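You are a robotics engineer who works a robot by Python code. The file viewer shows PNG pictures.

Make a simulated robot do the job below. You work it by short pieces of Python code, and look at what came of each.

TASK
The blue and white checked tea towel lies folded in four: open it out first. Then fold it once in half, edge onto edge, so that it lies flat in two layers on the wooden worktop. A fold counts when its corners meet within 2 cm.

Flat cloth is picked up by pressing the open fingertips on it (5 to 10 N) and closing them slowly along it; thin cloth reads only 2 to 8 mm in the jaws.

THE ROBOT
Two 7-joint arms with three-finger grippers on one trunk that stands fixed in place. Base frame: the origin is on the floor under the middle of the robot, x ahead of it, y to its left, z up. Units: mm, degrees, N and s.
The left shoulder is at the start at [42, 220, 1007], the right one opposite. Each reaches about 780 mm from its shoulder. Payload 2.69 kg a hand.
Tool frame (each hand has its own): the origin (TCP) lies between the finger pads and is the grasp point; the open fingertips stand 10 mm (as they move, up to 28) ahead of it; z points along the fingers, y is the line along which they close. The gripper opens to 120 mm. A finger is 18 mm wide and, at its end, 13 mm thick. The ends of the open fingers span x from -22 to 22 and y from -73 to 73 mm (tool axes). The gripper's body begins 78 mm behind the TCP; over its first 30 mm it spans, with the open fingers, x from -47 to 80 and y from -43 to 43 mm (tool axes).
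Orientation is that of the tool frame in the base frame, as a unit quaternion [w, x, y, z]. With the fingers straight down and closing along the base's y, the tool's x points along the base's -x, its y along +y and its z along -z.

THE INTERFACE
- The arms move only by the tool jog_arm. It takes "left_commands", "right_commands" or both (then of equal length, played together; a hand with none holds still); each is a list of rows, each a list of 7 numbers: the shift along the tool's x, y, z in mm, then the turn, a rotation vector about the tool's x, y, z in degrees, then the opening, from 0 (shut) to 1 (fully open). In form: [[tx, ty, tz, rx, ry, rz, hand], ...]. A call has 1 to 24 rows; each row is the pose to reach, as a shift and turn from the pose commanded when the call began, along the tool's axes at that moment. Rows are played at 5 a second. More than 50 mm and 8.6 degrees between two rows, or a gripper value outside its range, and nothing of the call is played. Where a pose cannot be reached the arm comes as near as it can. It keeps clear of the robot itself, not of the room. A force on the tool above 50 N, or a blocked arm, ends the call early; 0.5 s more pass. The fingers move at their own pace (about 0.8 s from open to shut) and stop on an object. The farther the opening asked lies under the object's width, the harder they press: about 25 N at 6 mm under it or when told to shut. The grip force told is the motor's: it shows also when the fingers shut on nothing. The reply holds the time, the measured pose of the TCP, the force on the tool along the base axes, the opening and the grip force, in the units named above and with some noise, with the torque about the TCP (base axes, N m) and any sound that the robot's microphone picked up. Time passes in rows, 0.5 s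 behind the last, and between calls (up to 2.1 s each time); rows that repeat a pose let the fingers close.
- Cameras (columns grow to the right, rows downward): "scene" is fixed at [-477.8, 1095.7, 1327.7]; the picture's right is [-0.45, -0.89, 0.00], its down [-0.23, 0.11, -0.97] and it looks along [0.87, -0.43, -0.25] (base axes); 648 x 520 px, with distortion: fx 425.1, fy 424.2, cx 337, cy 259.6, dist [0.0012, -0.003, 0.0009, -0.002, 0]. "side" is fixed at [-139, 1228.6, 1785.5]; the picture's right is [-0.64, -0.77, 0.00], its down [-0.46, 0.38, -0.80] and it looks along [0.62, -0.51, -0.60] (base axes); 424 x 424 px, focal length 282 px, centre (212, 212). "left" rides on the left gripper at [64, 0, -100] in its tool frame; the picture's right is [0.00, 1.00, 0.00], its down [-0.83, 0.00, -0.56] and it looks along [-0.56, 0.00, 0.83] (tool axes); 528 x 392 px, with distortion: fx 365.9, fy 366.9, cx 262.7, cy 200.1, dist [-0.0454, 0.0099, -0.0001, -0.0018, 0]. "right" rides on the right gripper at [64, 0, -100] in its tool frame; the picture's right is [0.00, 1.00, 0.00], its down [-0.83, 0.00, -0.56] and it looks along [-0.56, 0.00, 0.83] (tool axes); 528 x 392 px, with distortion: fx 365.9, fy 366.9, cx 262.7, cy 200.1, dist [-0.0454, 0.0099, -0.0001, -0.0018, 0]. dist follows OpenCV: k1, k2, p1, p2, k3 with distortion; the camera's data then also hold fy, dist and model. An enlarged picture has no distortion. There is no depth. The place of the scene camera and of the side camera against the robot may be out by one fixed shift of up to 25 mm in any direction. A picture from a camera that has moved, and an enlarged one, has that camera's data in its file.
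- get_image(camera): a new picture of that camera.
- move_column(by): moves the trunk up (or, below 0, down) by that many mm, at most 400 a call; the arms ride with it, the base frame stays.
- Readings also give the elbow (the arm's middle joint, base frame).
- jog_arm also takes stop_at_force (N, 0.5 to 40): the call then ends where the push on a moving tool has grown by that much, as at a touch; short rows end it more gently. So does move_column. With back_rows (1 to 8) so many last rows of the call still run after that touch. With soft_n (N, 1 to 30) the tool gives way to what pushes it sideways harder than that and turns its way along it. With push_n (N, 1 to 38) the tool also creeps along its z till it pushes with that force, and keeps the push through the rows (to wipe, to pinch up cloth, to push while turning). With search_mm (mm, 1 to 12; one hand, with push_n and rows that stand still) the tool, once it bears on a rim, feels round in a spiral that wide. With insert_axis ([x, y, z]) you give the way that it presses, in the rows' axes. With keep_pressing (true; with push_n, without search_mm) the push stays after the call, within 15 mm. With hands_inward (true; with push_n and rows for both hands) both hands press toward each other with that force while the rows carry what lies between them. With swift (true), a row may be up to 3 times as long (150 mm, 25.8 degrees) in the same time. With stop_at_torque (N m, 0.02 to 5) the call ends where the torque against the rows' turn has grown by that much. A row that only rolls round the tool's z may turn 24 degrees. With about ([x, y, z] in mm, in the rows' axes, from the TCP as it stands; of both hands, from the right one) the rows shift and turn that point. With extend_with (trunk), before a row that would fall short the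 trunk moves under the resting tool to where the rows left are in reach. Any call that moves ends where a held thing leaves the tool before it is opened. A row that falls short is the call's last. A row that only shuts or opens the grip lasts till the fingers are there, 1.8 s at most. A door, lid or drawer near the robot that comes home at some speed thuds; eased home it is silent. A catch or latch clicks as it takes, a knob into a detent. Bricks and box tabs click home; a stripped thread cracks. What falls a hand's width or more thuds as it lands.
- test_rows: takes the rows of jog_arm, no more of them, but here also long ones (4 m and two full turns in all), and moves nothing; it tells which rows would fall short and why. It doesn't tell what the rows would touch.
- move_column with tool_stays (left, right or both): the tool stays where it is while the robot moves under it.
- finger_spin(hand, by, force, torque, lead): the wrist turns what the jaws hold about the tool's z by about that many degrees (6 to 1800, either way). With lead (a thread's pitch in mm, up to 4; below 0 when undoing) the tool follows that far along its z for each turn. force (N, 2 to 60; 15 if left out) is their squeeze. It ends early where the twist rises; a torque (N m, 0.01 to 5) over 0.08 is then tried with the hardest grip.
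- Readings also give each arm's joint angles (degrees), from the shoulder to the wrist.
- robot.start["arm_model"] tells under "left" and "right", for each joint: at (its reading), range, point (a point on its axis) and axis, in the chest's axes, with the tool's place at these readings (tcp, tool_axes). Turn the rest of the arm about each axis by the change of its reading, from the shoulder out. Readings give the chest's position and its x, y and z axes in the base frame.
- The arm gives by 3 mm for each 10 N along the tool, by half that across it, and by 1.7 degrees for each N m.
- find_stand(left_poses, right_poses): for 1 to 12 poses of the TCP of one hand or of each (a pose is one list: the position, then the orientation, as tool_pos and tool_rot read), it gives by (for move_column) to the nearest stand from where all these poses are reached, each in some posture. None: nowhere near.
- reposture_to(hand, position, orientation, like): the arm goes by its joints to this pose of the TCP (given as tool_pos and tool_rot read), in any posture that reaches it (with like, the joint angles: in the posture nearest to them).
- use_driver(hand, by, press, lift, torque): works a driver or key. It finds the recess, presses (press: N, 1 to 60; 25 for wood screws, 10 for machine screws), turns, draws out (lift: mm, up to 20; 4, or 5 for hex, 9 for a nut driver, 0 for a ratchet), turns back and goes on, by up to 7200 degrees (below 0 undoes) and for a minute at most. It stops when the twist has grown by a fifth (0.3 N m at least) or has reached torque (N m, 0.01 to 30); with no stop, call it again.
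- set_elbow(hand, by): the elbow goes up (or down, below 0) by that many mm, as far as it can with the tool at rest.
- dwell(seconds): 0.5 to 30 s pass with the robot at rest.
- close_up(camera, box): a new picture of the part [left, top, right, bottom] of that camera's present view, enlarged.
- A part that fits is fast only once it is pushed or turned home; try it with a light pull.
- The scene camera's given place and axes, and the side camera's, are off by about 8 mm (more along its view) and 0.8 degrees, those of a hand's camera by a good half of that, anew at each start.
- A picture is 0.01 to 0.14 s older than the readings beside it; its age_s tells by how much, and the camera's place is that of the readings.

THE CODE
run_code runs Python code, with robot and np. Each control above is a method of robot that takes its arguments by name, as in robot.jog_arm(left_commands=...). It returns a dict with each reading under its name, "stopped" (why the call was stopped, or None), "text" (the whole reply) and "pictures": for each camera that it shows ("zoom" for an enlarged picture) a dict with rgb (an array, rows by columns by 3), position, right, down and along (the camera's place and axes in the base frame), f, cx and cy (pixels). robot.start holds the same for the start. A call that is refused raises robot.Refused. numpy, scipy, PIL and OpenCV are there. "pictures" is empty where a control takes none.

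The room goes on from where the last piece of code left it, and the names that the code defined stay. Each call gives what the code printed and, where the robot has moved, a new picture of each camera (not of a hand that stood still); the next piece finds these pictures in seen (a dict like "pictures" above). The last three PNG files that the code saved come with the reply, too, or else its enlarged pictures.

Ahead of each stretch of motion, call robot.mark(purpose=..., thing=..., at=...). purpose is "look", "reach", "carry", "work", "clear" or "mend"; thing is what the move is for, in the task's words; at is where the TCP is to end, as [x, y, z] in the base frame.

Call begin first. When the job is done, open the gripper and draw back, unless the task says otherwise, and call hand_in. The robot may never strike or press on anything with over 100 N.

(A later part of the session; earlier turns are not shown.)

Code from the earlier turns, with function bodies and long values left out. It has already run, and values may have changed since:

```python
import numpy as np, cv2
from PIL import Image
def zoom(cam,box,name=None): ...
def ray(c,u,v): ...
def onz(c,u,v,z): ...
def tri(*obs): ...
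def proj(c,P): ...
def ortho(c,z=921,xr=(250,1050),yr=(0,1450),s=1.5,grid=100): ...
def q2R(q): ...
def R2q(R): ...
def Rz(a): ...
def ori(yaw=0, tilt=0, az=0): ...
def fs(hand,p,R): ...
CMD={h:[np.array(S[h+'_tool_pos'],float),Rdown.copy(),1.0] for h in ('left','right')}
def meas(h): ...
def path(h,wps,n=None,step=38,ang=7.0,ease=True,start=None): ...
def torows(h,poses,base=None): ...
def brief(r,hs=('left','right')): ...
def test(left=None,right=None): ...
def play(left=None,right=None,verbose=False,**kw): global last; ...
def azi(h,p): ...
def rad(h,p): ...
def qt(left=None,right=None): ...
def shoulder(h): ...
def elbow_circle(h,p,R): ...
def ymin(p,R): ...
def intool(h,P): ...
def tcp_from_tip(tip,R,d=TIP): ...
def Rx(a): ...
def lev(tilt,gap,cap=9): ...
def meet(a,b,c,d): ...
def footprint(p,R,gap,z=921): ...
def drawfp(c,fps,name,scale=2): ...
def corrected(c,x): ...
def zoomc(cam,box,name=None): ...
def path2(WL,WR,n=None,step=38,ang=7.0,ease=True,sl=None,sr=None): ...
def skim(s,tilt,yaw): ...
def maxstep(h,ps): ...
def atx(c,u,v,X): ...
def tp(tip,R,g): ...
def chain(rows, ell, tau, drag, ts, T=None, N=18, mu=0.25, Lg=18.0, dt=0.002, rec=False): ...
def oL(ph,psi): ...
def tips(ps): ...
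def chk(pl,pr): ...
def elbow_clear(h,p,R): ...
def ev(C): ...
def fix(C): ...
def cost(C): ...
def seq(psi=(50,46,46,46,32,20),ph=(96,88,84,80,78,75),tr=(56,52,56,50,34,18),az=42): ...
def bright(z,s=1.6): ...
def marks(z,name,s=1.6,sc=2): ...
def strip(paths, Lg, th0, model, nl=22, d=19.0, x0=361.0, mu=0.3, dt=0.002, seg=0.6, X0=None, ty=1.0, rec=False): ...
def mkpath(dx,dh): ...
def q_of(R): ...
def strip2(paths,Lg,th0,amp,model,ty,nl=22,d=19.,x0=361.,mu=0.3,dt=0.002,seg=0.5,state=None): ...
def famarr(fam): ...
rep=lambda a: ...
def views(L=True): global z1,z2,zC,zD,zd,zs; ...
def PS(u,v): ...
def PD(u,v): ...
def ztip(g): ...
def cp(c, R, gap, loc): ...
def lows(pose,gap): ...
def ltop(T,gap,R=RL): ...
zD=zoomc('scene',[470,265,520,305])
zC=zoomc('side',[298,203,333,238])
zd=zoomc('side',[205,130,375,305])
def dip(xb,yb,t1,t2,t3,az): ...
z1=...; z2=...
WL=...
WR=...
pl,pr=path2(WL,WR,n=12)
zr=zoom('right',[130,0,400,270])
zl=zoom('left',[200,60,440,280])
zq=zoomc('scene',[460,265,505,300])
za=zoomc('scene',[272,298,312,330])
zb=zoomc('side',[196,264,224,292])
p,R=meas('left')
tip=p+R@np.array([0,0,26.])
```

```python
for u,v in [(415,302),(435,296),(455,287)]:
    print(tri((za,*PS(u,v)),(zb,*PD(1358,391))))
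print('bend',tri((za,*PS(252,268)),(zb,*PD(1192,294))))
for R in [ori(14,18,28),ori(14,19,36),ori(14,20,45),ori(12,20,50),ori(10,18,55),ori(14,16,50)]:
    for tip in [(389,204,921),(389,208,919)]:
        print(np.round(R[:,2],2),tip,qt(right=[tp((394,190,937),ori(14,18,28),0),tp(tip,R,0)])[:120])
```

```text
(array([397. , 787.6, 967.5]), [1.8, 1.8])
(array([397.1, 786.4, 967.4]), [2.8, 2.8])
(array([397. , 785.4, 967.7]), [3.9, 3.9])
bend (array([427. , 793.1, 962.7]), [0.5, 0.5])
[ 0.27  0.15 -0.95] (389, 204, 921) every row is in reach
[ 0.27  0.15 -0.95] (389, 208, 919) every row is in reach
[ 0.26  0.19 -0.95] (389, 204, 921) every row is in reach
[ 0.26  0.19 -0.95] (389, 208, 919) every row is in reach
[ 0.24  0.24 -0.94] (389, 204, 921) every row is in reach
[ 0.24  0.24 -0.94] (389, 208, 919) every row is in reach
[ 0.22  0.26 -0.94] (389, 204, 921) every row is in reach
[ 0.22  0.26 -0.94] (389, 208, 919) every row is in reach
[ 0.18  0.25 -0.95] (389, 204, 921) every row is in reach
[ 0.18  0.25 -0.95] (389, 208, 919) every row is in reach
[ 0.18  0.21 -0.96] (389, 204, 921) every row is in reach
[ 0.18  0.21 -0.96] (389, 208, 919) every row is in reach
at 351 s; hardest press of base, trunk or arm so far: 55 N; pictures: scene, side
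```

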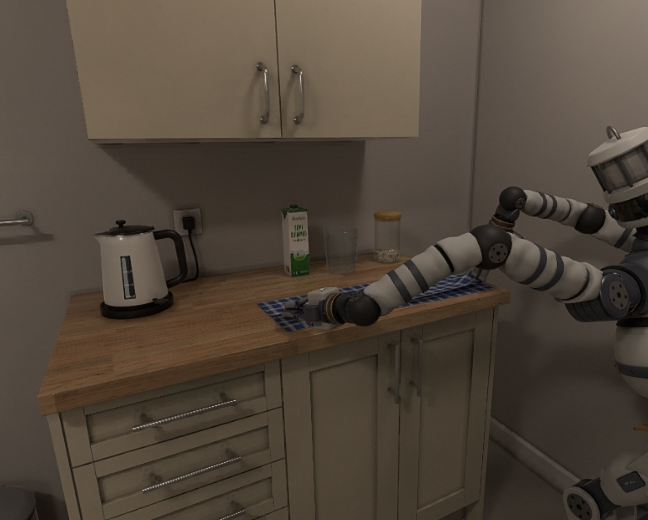

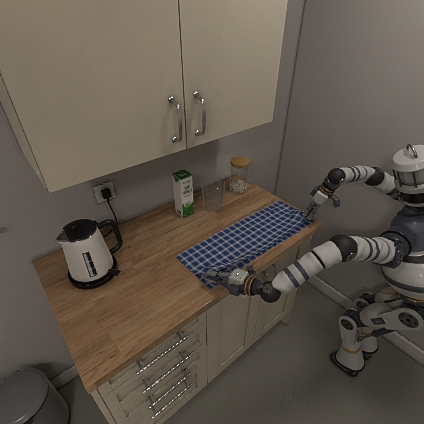

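```python
RA=ori(14,19,36)
WL=[tp((418,782,951),oL(73,18),0),tp((415,784,944),oL(70,18),0),tp((414,785,938),oL(67,18),0),tp((413,785,933),oL(65,18),0)]
WR=[tp((397,191,941),ori(14,18,28),0),tp((392,192,935),ori(14,18,28),0),tp((391,199,930),ori(14,18.5,32),0),tp((390,207,923),RA,0)]
pl,pr=path2(WL,WR,n=8)
print(lows(pr[-1],2.3))
print(qt(left=pl+[tp((413,785,922),oL(65,18),0)]))
if chk(pl,pr):
    robot.mark(purpose='work',thing='tea towel',at=[float(v) for v in pl[-1][0]])
    play(pl,pr)
    views()
```

```text
{'near': [[386, 207, 922], [383, 220, 924], [369, 203, 917], [366, 216, 918]], 'far': [[410, 213, 930], [407, 225, 931], [393, 209, 924], [390, 221, 926]], 'single': [[402, 195, 924], [399, 208, 926], [385, 192, 919], [382, 204, 920]]}
every row is in reach
n 8 every row is in reach | ymin -109 | span 579.0 593.0 | steps (np.float64(4.4), np.float64(1.8)) (np.float64(6.3), np.float64(0.9))
t 353.2 stopped: None
  left [390.3, 778.4, 941.5] [-0.437, 0.683, -0.494, 0.314] F [0.0, -0.3, -0.5] gap 2.1 grip 24.7 
    J [-8.0, 126.4, 119.2, 56.0, 84.3, -52.0, -13.4] elb [135.0, 468.0, 1121.8]
  right [383.4, 202.9, 945.4] [0.144, -0.119, 0.979, 0.081] F [-0.3, -0.2, 1.3] gap 2.3 grip 21.9 
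    J [132.8, -18.4, 101.2, 67.5, -89.6, -89.5, 74.1] elb [295.1, -102.7, 1093.8]
at 353 s; hardest press of base, trunk or arm so far: 55 N; pictures: scene, right, left, side, a.png, b.png, c.png
```

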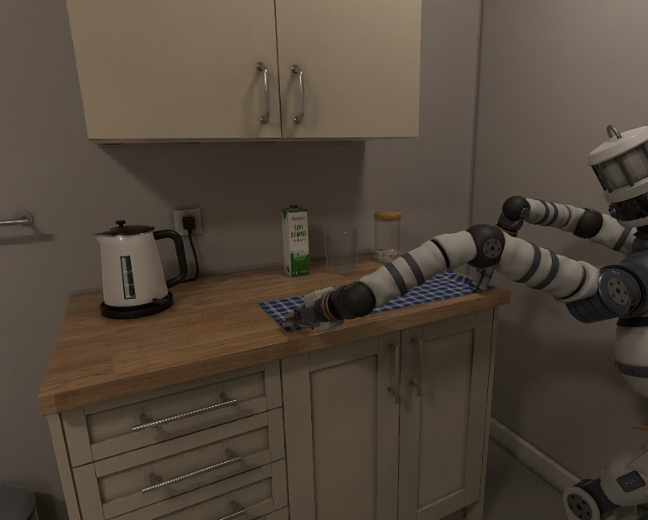

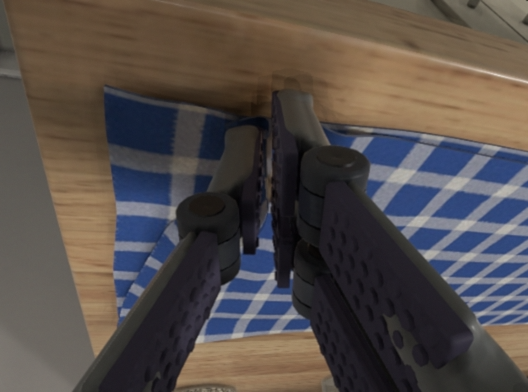

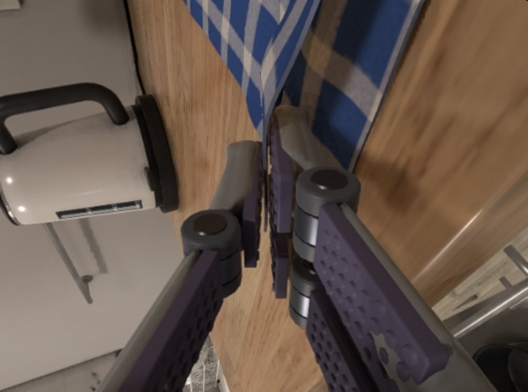

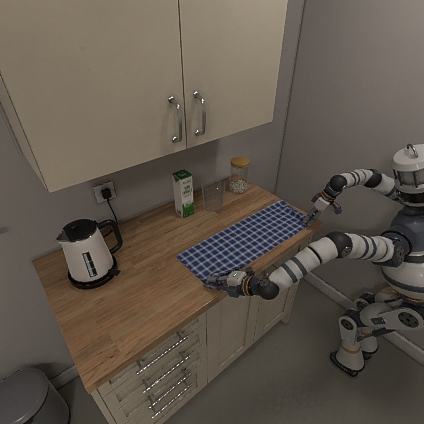

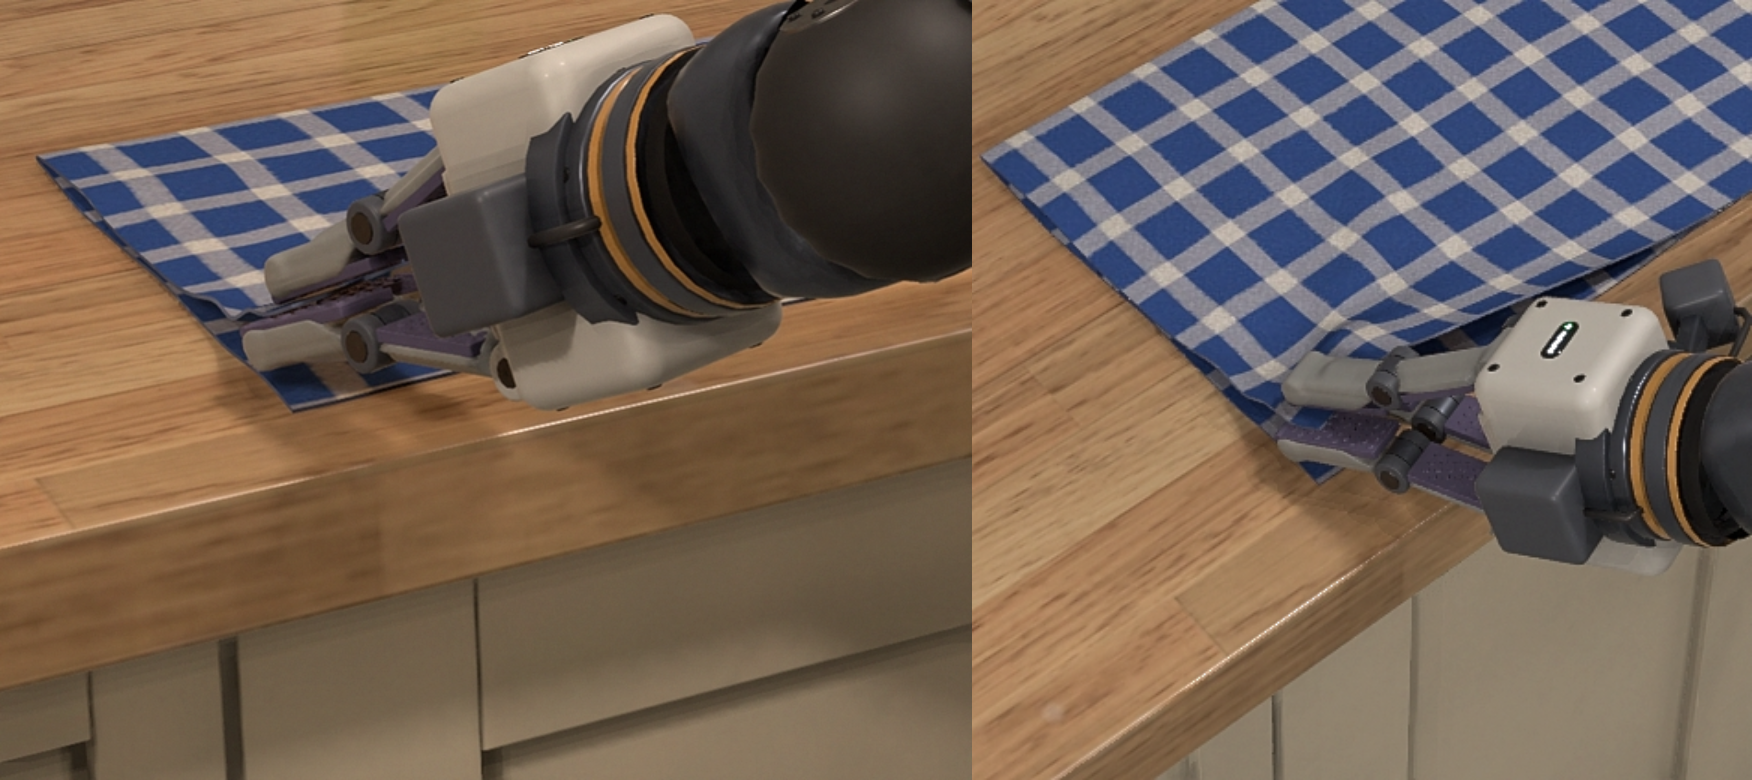

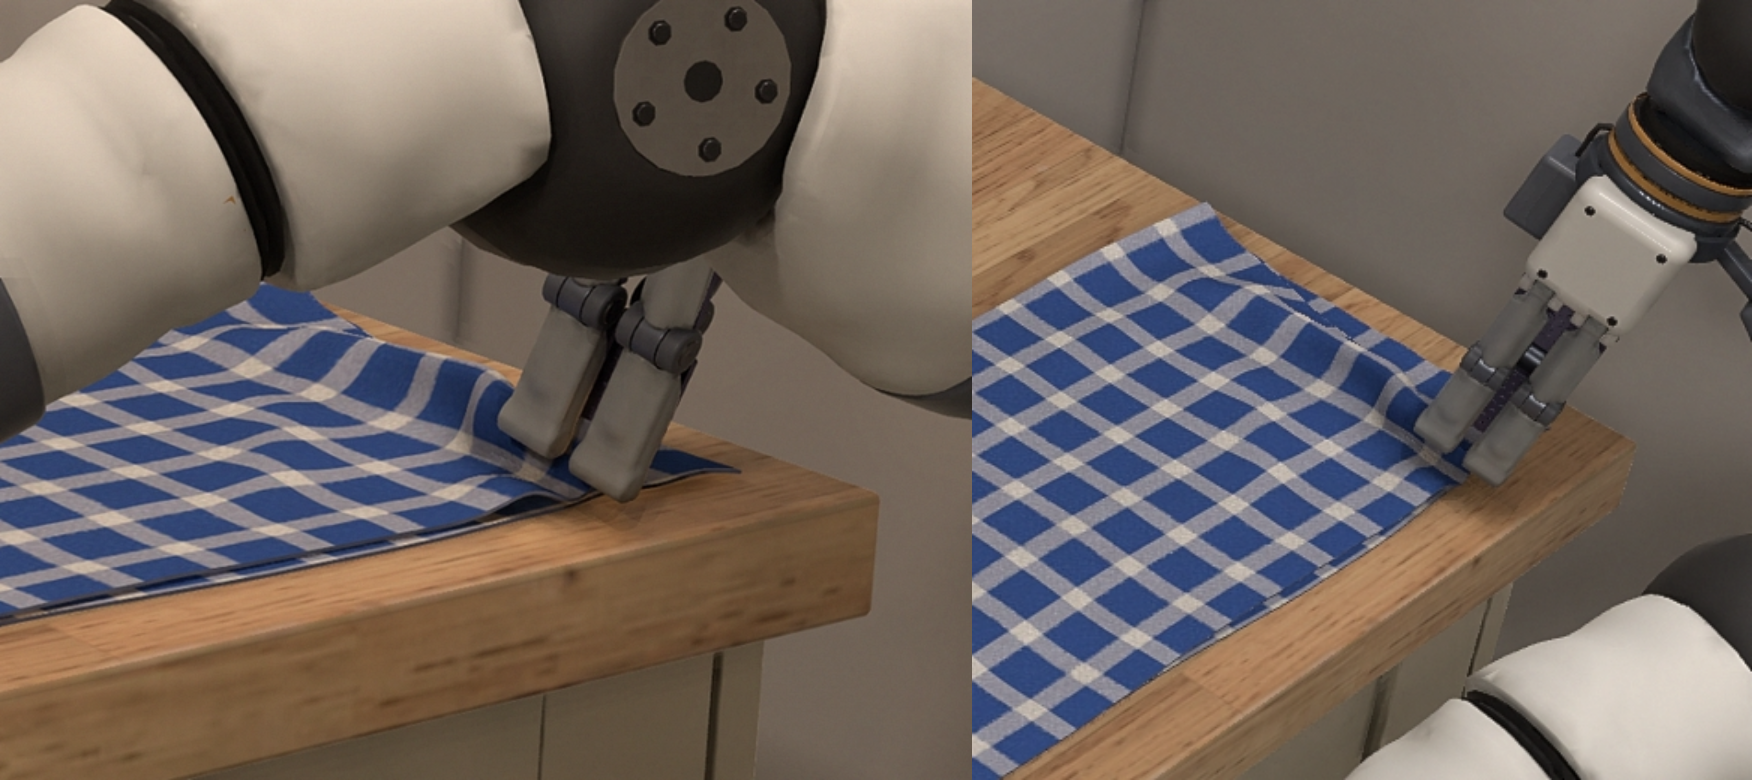

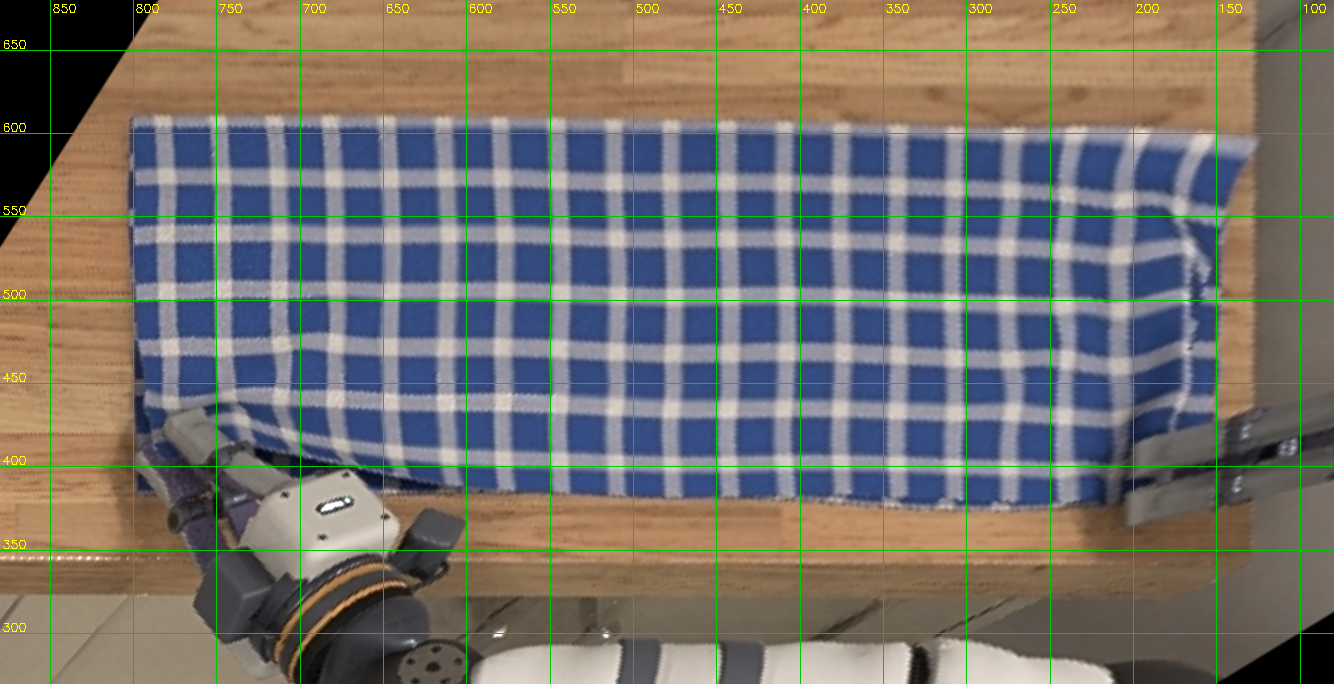

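```python
zr=zoom('right',[170,70,330,200]); Image.fromarray(cv2.resize(bright(zr,2.0),None,fx=2,fy=2,interpolation=cv2.INTER_CUBIC)).save('a.png')
zq=zoomc('scene',[462,268,502,300]); Image.fromarray(cv2.resize(bright(zq,1.8),None,fx=1.5,fy=1.5)).save('b.png')
zr2=zoom('right',[80,60,380,350]); Image.fromarray(cv2.resize(bright(zr2,1.8),None,fx=2,fy=2,interpolation=cv2.INTER_CUBIC)).save('c.png')
print(onz(seen['right'],105,87,915),onz(seen['right'],105,87,918),onz(seen['right'],266,119,915))
```

```text
[372.33666546 151.46485374 915.        ] [370.18863476 151.99036228 918.        ] [376.22588574 205.58483754 915.        ]
at 353 s; hardest press of base, trunk or arm so far: 55 N; pictures: a.png, b.png, c.png
```

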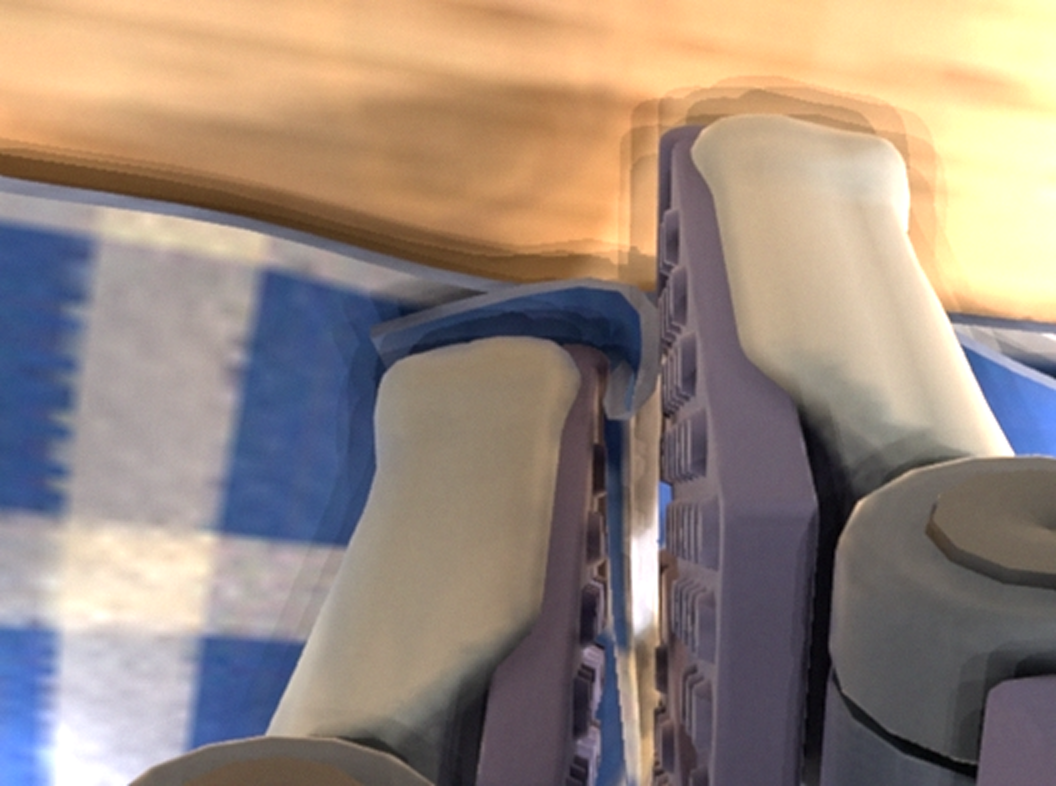

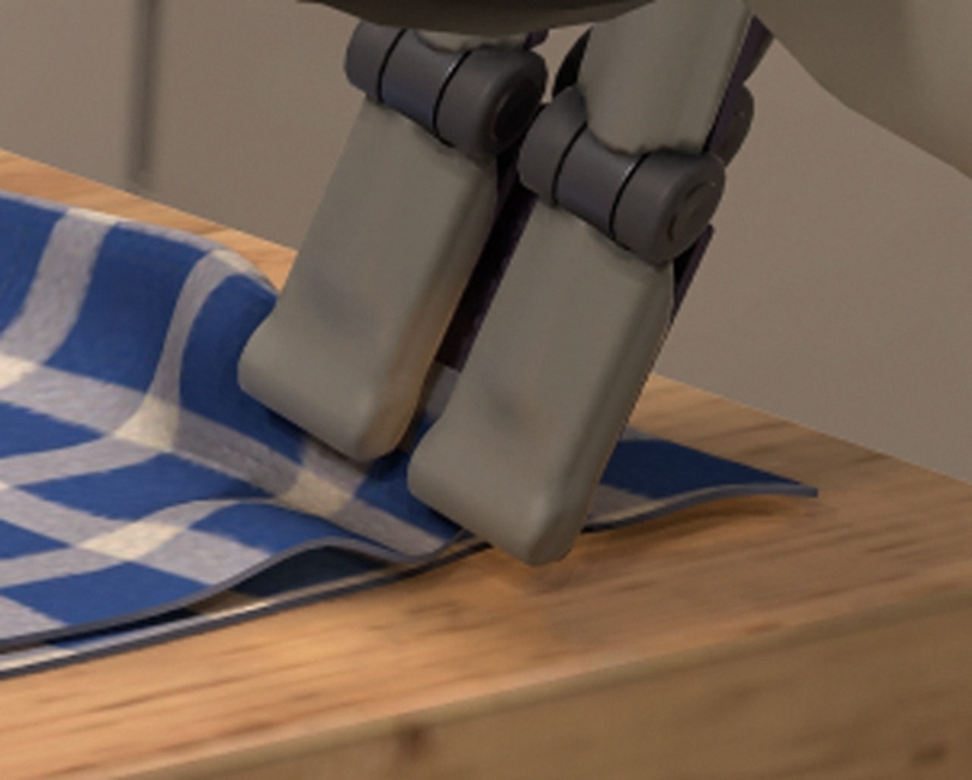

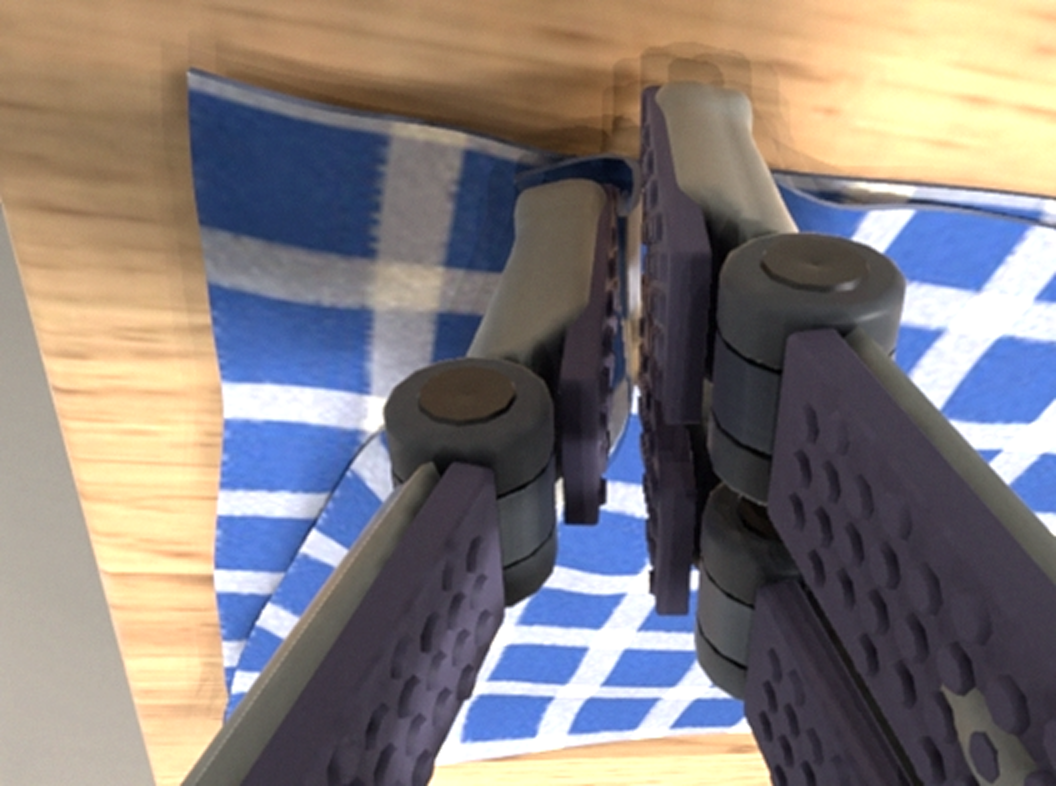

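```python
def down(h): return [float(v) for v in CMD[h][1].T@np.array([0,0,-1.])]
robot.mark(purpose='work',thing='tea towel',at=[390,778,937])
play(left=[tuple(CMD['left'])]*5,push_n=6,insert_axis=down('left'),keep_pressing=True)
# right: single finger's pad edge follows a level line along the hem
p0,R0,_=CMD['right']; pm,Rm=meas('right')
c0=p0+R0@np.array([7,-1.15,ztip(2.3)]); print('contact',c0)
RB=ori(14,20,44)
def rp(c,R,gap): return (np.array(c)-R@np.array([7,-gap/2,ztip(gap)]),R,gap/120)
pr=[(rp(c0,ori(14,19.5,40),2.3)[0],ori(14,19.5,40),0),(rp(c0+[0,0,-0.5],RB,2.3)[0],RB,0)]
for i,(dy,g) in enumerate([(2,7),(6,12),(11,17),(16,22),(21,27),(25,31),(27,34)]):
    pr.append(rp(c0+np.array([-0.04*dy,-dy,-0.5]),RB,g))
print(qt(right=pr),min(ymin(p,R) for p,R,g in pr),maxstep('right',pr))
print(lows(pr[1],2.3)); print(lows(pr[-1],34))
```

```text
t 354.5 stopped: None
  left [391.3, 778.7, 934.0] [-0.436, 0.683, -0.493, 0.316] F [-1.8, 1.1, 6.8] gap 2.1 grip 25.1 
    J [-8.5, 125.3, 120.4, 55.8, 84.3, -51.5, -14.3] elb [136.5, 476.1, 1120.6]
contact [383.79090495 204.41213127 920.74776215]
every row is in reach -130.4824746072287 (np.float64(2.8), np.float64(1.5))
{'near': [[386, 207, 922], [383, 220, 924], [369, 204, 916], [366, 216, 918]], 'far': [[410, 213, 929], [407, 225, 931], [393, 209, 924], [390, 221, 926]], 'single': [[402, 195, 923], [399, 208, 925], [385, 192, 917], [382, 204, 920]]}
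{'near': [[377, 210, 927], [373, 223, 929], [360, 207, 922], [356, 219, 924]], 'far': [[401, 216, 935], [397, 228, 937], [384, 212, 929], [381, 224, 932]], 'single': [[401, 168, 923], [398, 181, 925], [384, 165, 917], [381, 177, 920]]}
at 355 s; hardest press of base, trunk or arm so far: 55 N; pictures: scene, left, side
```

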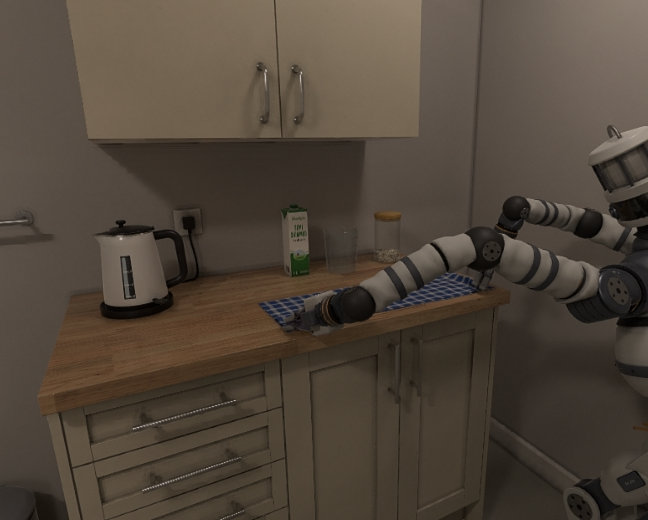

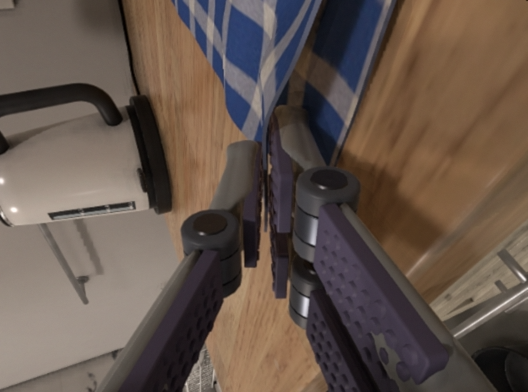

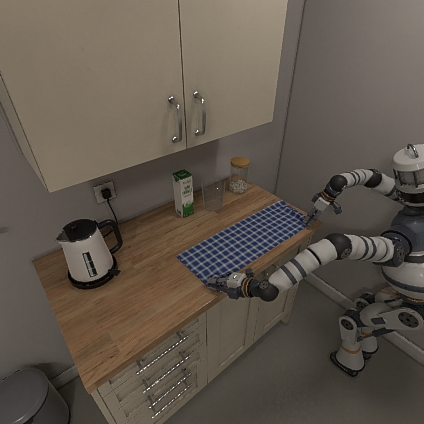

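```python
pr=[tuple(CMD['right'])]*2
for dy,g in [(2,7),(6,12),(11,17),(16,22),(21,27),(25,31),(27,34)]:
    pr.append(rp(c0+np.array([-0.04*dy,-dy,0]),RA,g))
pr.append(pr[-1])
print(qt(right=pr),lows(pr[-1],34))
robot.mark(purpose='work',thing='tea towel',at=[float(v) for v in pr[-1][0]])
r=play(right=pr,push_n=3,insert_axis=down('right'))
print(r['left_contact_force'],r['left_tool_pos'])
def rviews():
    global zr,zq,zd
    zr=zoom('right',[60,30,380,270]); Image.fromarray(cv2.resize(bright(zr,1.8),None,fx=2,fy=2,interpolation=cv2.INTER_CUBIC)).save('a.png')
    zq=zoomc('scene',[450,258,510,306]); Image.fromarray(cv2.resize(bright(zq,1.8),None,fx=1.5,fy=1.5)).save('b.png')
    zd=zoomc('side',[170,160,335,325]); Image.fromarray(ortho(zd,z=922,xr=(270,680),yr=(80,880),s=0.6,grid=50)).save('c.png')
rviews()
```

```text
every row is in reach {'near': [[377, 211, 926], [373, 223, 927], [360, 207, 920], [357, 219, 922]], 'far': [[401, 216, 934], [398, 229, 935], [384, 212, 928], [381, 225, 930]], 'single': [[401, 168, 924], [398, 181, 926], [384, 165, 919], [381, 177, 920]]}
t 357.3 stopped: None
  right [376.7, 190.6, 942.3] [0.144, -0.12, 0.979, 0.081] F [1.1, 0.5, 3.4] gap 34.1 grip 0.0 
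    J [132.5, -15.4, 100.7, 73.1, -89.1, -89.1, 76.5] elb [302.1, -115.9, 1096.4]
[0.5, 0.6, 5.7] [391.2, 778.6, 934.0]
at 357 s; hardest press of base, trunk or arm so far: 55 N; pictures: scene, right, side, a.png, b.png, c.png
```

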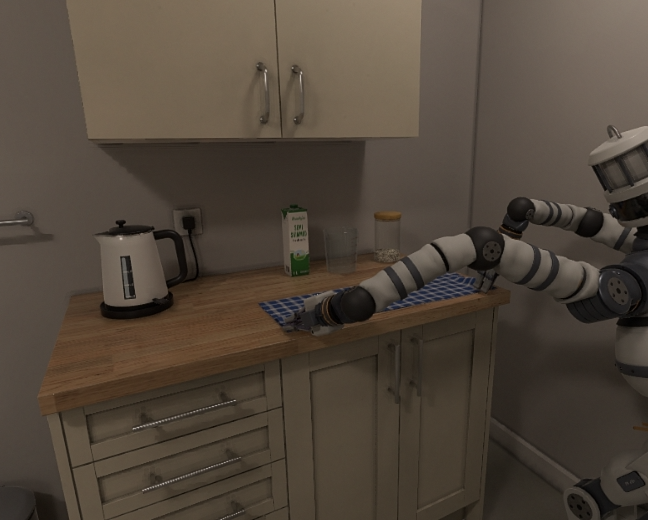

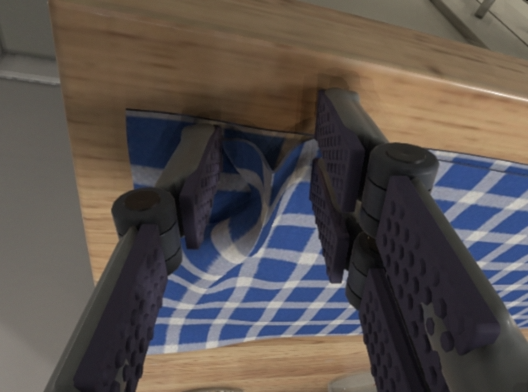

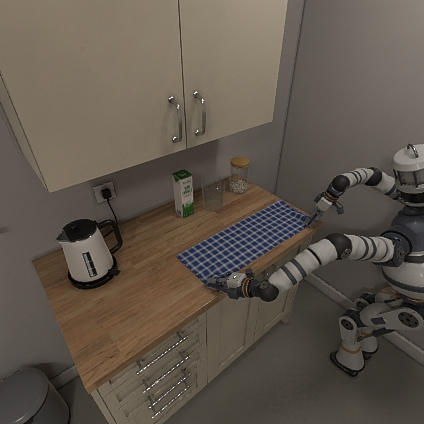

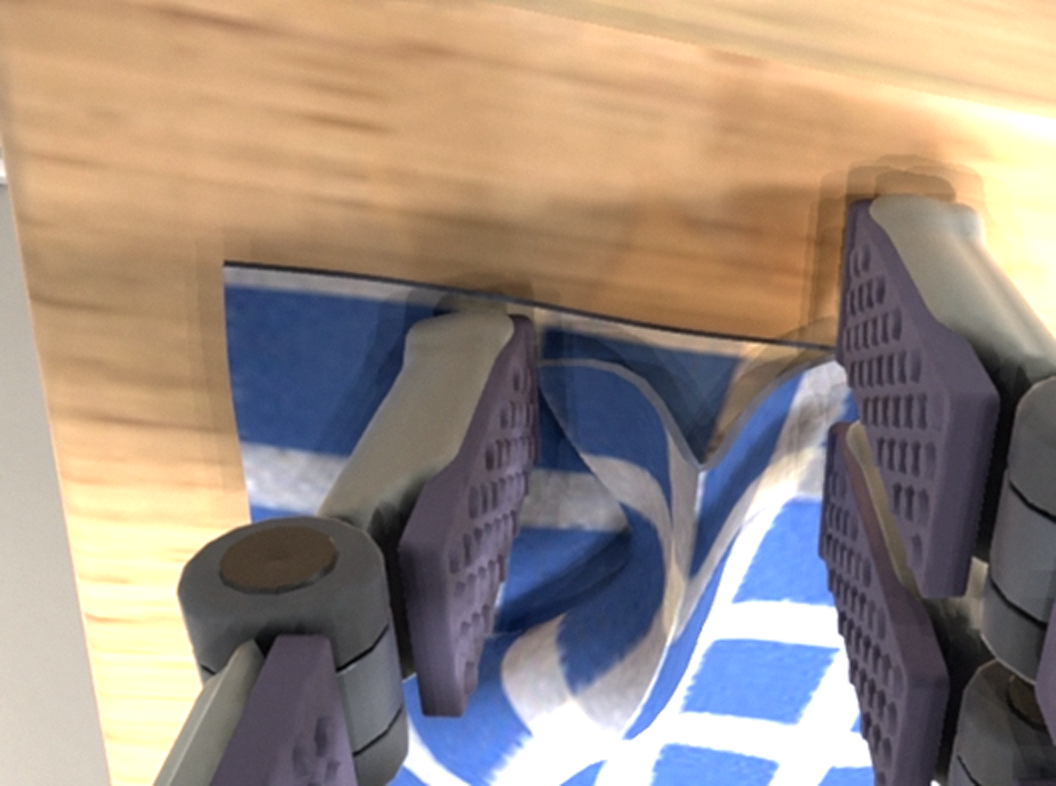

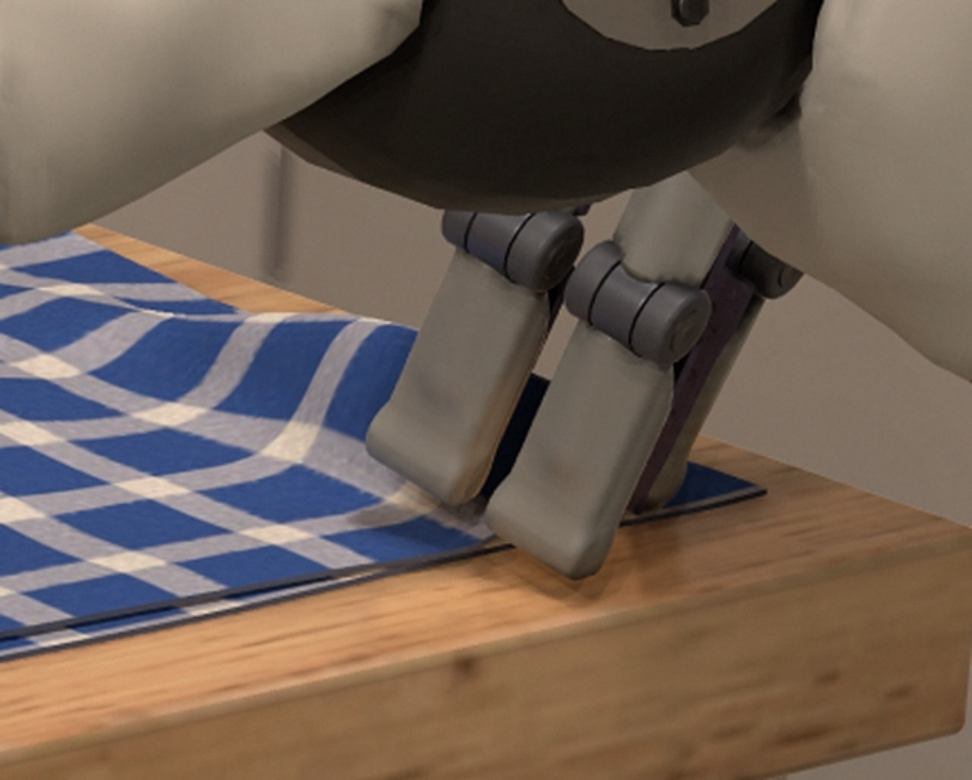

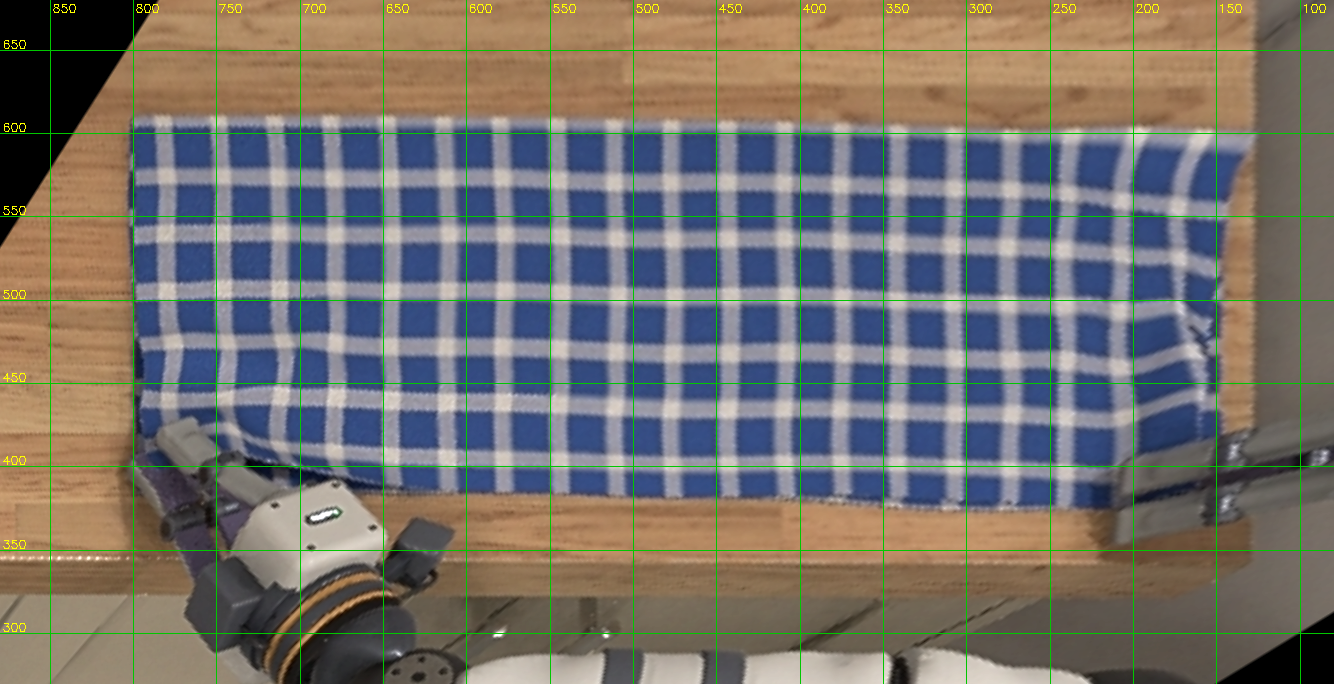

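```python
for n,(u,v),z in [('low corner',(224,263),913),('top corner',(541,366),916),('foot',(615,366),916),('apex',(701,470),932),('apex',(701,470),936),('inner foot',(830,362),916),('edge',(628,520),925),('edge',(628,520),932),('low hem',(700,338),913)]:
    print(n,onz(zr,u/2,v/2,z).round(1))
print(onz(zq,767/1.5,491/1.5,922))
pm,Rm=meas('right'); print(lows((pm,Rm,0),34.1))
zz=zoom('right',[190,100,350,290]); Image.fromarray(cv2.resize(bright(zz,1.6),None,fx=2,fy=2,interpolation=cv2.INTER_CUBIC)).save('a.png')
zC=zoomc('side',[280,195,322,237]); Image.fromarray(cv2.resize(bright(zC,1.5),None,fx=2,fy=2,interpolation=cv2.INTER_CUBIC)).save('b.png')
```

```text
low corner [375.2 145.7 913. ]
top corner [381.3 179.7 916. ]
foot [380.  188.1 916. ]
apex [379.2 195.9 932. ]
apex [375.2 194.  936. ]
inner foot [375.4 213.1 916. ]
edge [396.1 192.6 925. ]
edge [388.2 190.  932. ]
low hem [376.8 197.8 913. ]
[373.94489165 146.08580875 922.        ]
{'near': [[375, 211, 918], [372, 224, 920], [359, 207, 913], [355, 220, 915]], 'far': [[400, 217, 926], [396, 229, 928], [383, 213, 921], [380, 225, 922]], 'single': [[400, 169, 917], [396, 181, 918], [383, 165, 911], [380, 177, 913]]}
at 357 s; hardest press of base, trunk or arm so far: 55 N; pictures: a.png, b.png
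```

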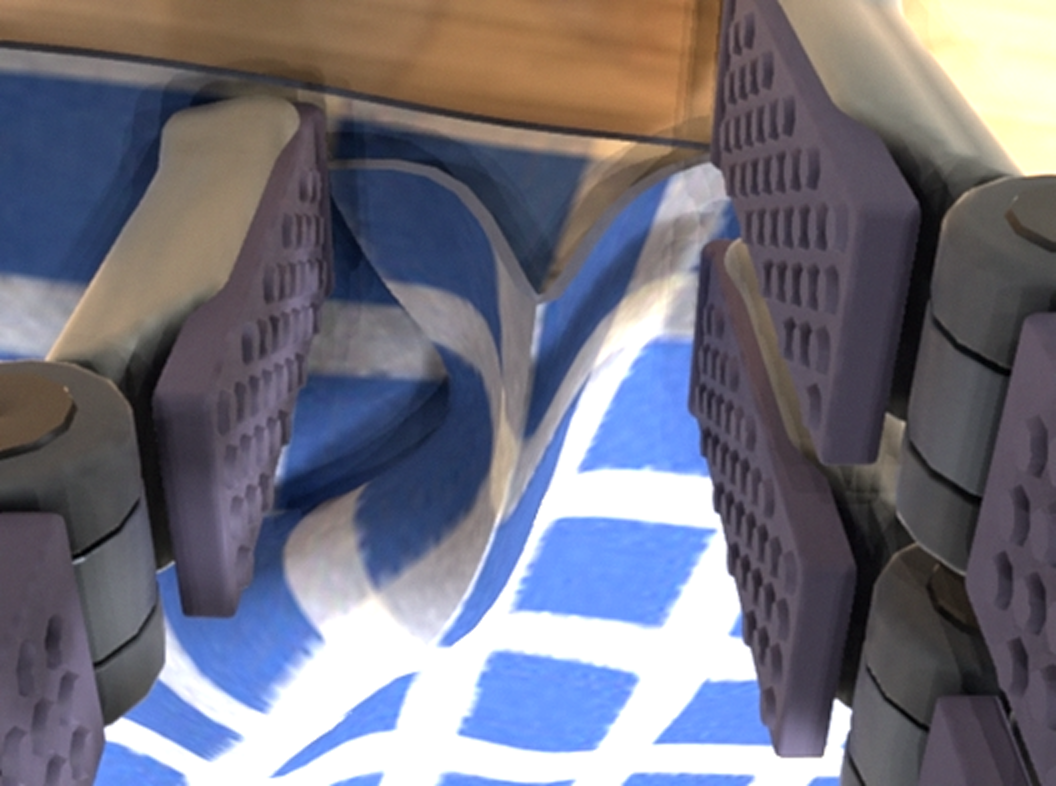

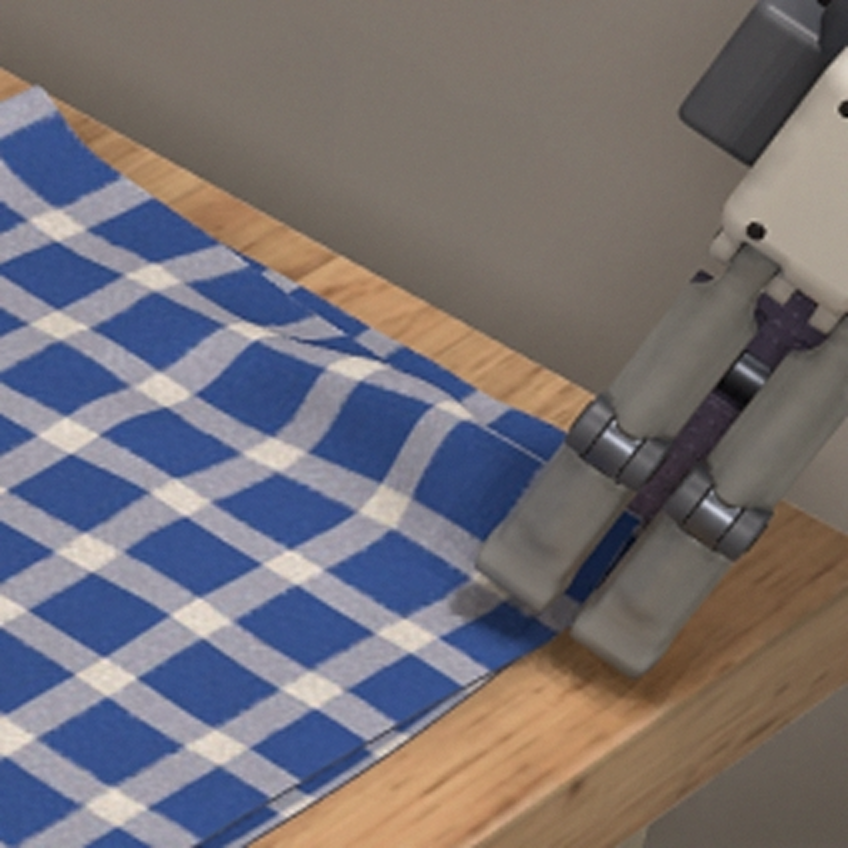

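```python
def opr(yaw,pitch,roll): return ori(yaw,np.hypot(pitch,roll),yaw+np.degrees(np.arctan2(roll,pitch)))
def sp(c,R,gap): return (np.array(c,float)-R@np.array([9,-gap/2,ztip(gap)]),R,gap/120)
def dclear(pose,gap):
    p,R,g=pose; z=ztip(gap)
    P=np.array([p+R@np.array([x,y,z]) for x in list(np.linspace(4,22,10))+list(np.linspace(-22,-4,10)) for y in (gap/2,gap/2+10)])
    a=P[P[:,0]>346,2].min()-911; b=P[P[:,0]>373,2]
    return round(a,1),(round(b.min()-914.5,1) if len(b) else None)
for gap in (45,60,78):
  for yaw in (8,14,20):
    for pitch in (15,18,22):
      for roll in (0,2,4):
        R=opr(yaw,pitch,roll); ps=sp((379,189,913.5),R,gap); dc=dclear(ps,gap)
        if dc[0]<1.5: continue
        t=qt(right=[sp((379,184,922),R,gap),ps])
        if 'every' in t: print(gap,yaw,pitch,roll,dc,ps[0].round())
```

```text
45 14 18 4 (np.float64(1.6), np.float64(6.1)) [374. 209. 942.]
45 20 15 4 (np.float64(2.2), np.float64(5.5)) [374. 209. 942.]
45 20 18 4 (np.float64(1.6), np.float64(6.1)) [372. 209. 942.]
60 14 22 4 (np.float64(1.7), np.float64(7.9)) [371. 216. 941.]
60 20 18 4 (np.float64(2.6), np.float64(8.4)) [370. 216. 941.]
60 20 22 4 (np.float64(1.7), np.float64(10.2)) [368. 215. 941.]
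78 20 22 4 (np.float64(5.9), np.float64(13.7)) [366. 224. 939.]
at 357 s; hardest press of base, trunk or arm so far: 55 N; pictures: scene, side
```

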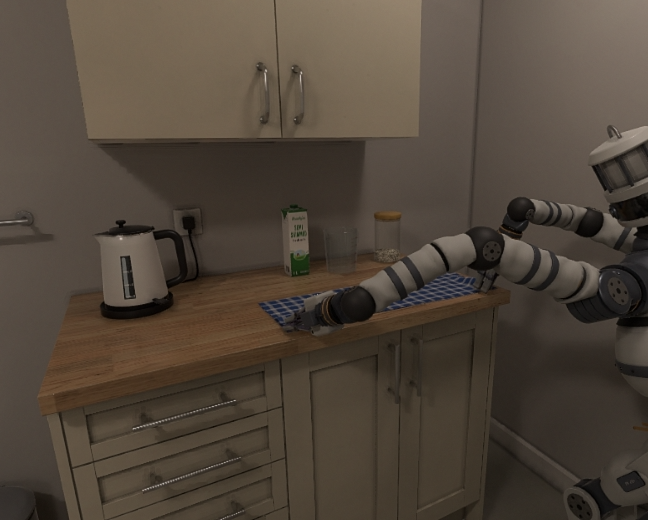

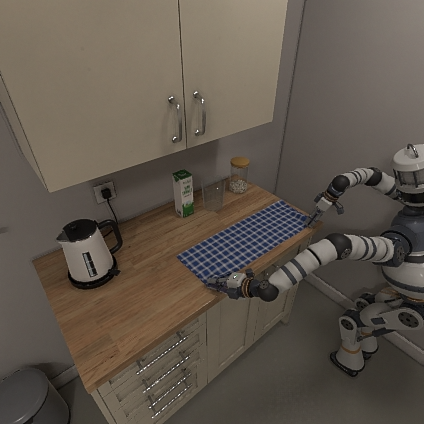

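```python
RC=opr(15,17.5,4.5); G=48
p0,R0,_=CMD['right']
W=[(p0+[0,1,3],R0,40/120),(p0+[-1,4,7],opr(14.5,17.5,6),G/120),sp((379,179,922),RC,G),sp((379,184,921),RC,G),sp((379,187.5,918.5),RC,G),sp((379,189,916.5),RC,G)]
print(qt(right=W+[sp((379,189,912.5),RC,G),sp((377,150,912.5),RC,G)]),maxstep('right',W),dclear(sp((379,189,913.5),RC,G),G))
robot.mark(purpose='mend',thing='tea towel',at=[float(v) for v in W[-1][0]])
r=play(right=W)
pm,Rm=meas('right'); print(lows((pm,Rm,0),r['right_finger_gap']))
rviews()
```

```text
every row is in reach (np.float64(6.1), np.float64(1.5)) (np.float64(2.3), np.float64(6.6))
t 359.4 stopped: None
  right [375.6, 210.0, 943.7] [0.145, -0.128, 0.979, 0.06] F [-0.9, 0.0, 0.6] gap 48.0 grip 0.1 
    J [145.5, -21.1, 86.3, 64.4, -70.9, -79.4, 70.9] elb [264.4, -89.1, 1136.6]
{'near': [[372, 236, 920], [369, 248, 921], [356, 232, 915], [352, 244, 916]], 'far': [[396, 242, 928], [393, 255, 929], [380, 238, 923], [376, 250, 924]], 'single': [[401, 180, 919], [397, 193, 920], [384, 176, 914], [380, 189, 915]]}
at 359 s; hardest press of base, trunk or arm so far: 55 N; pictures: scene, right, side, a.png, b.png, c.png
```

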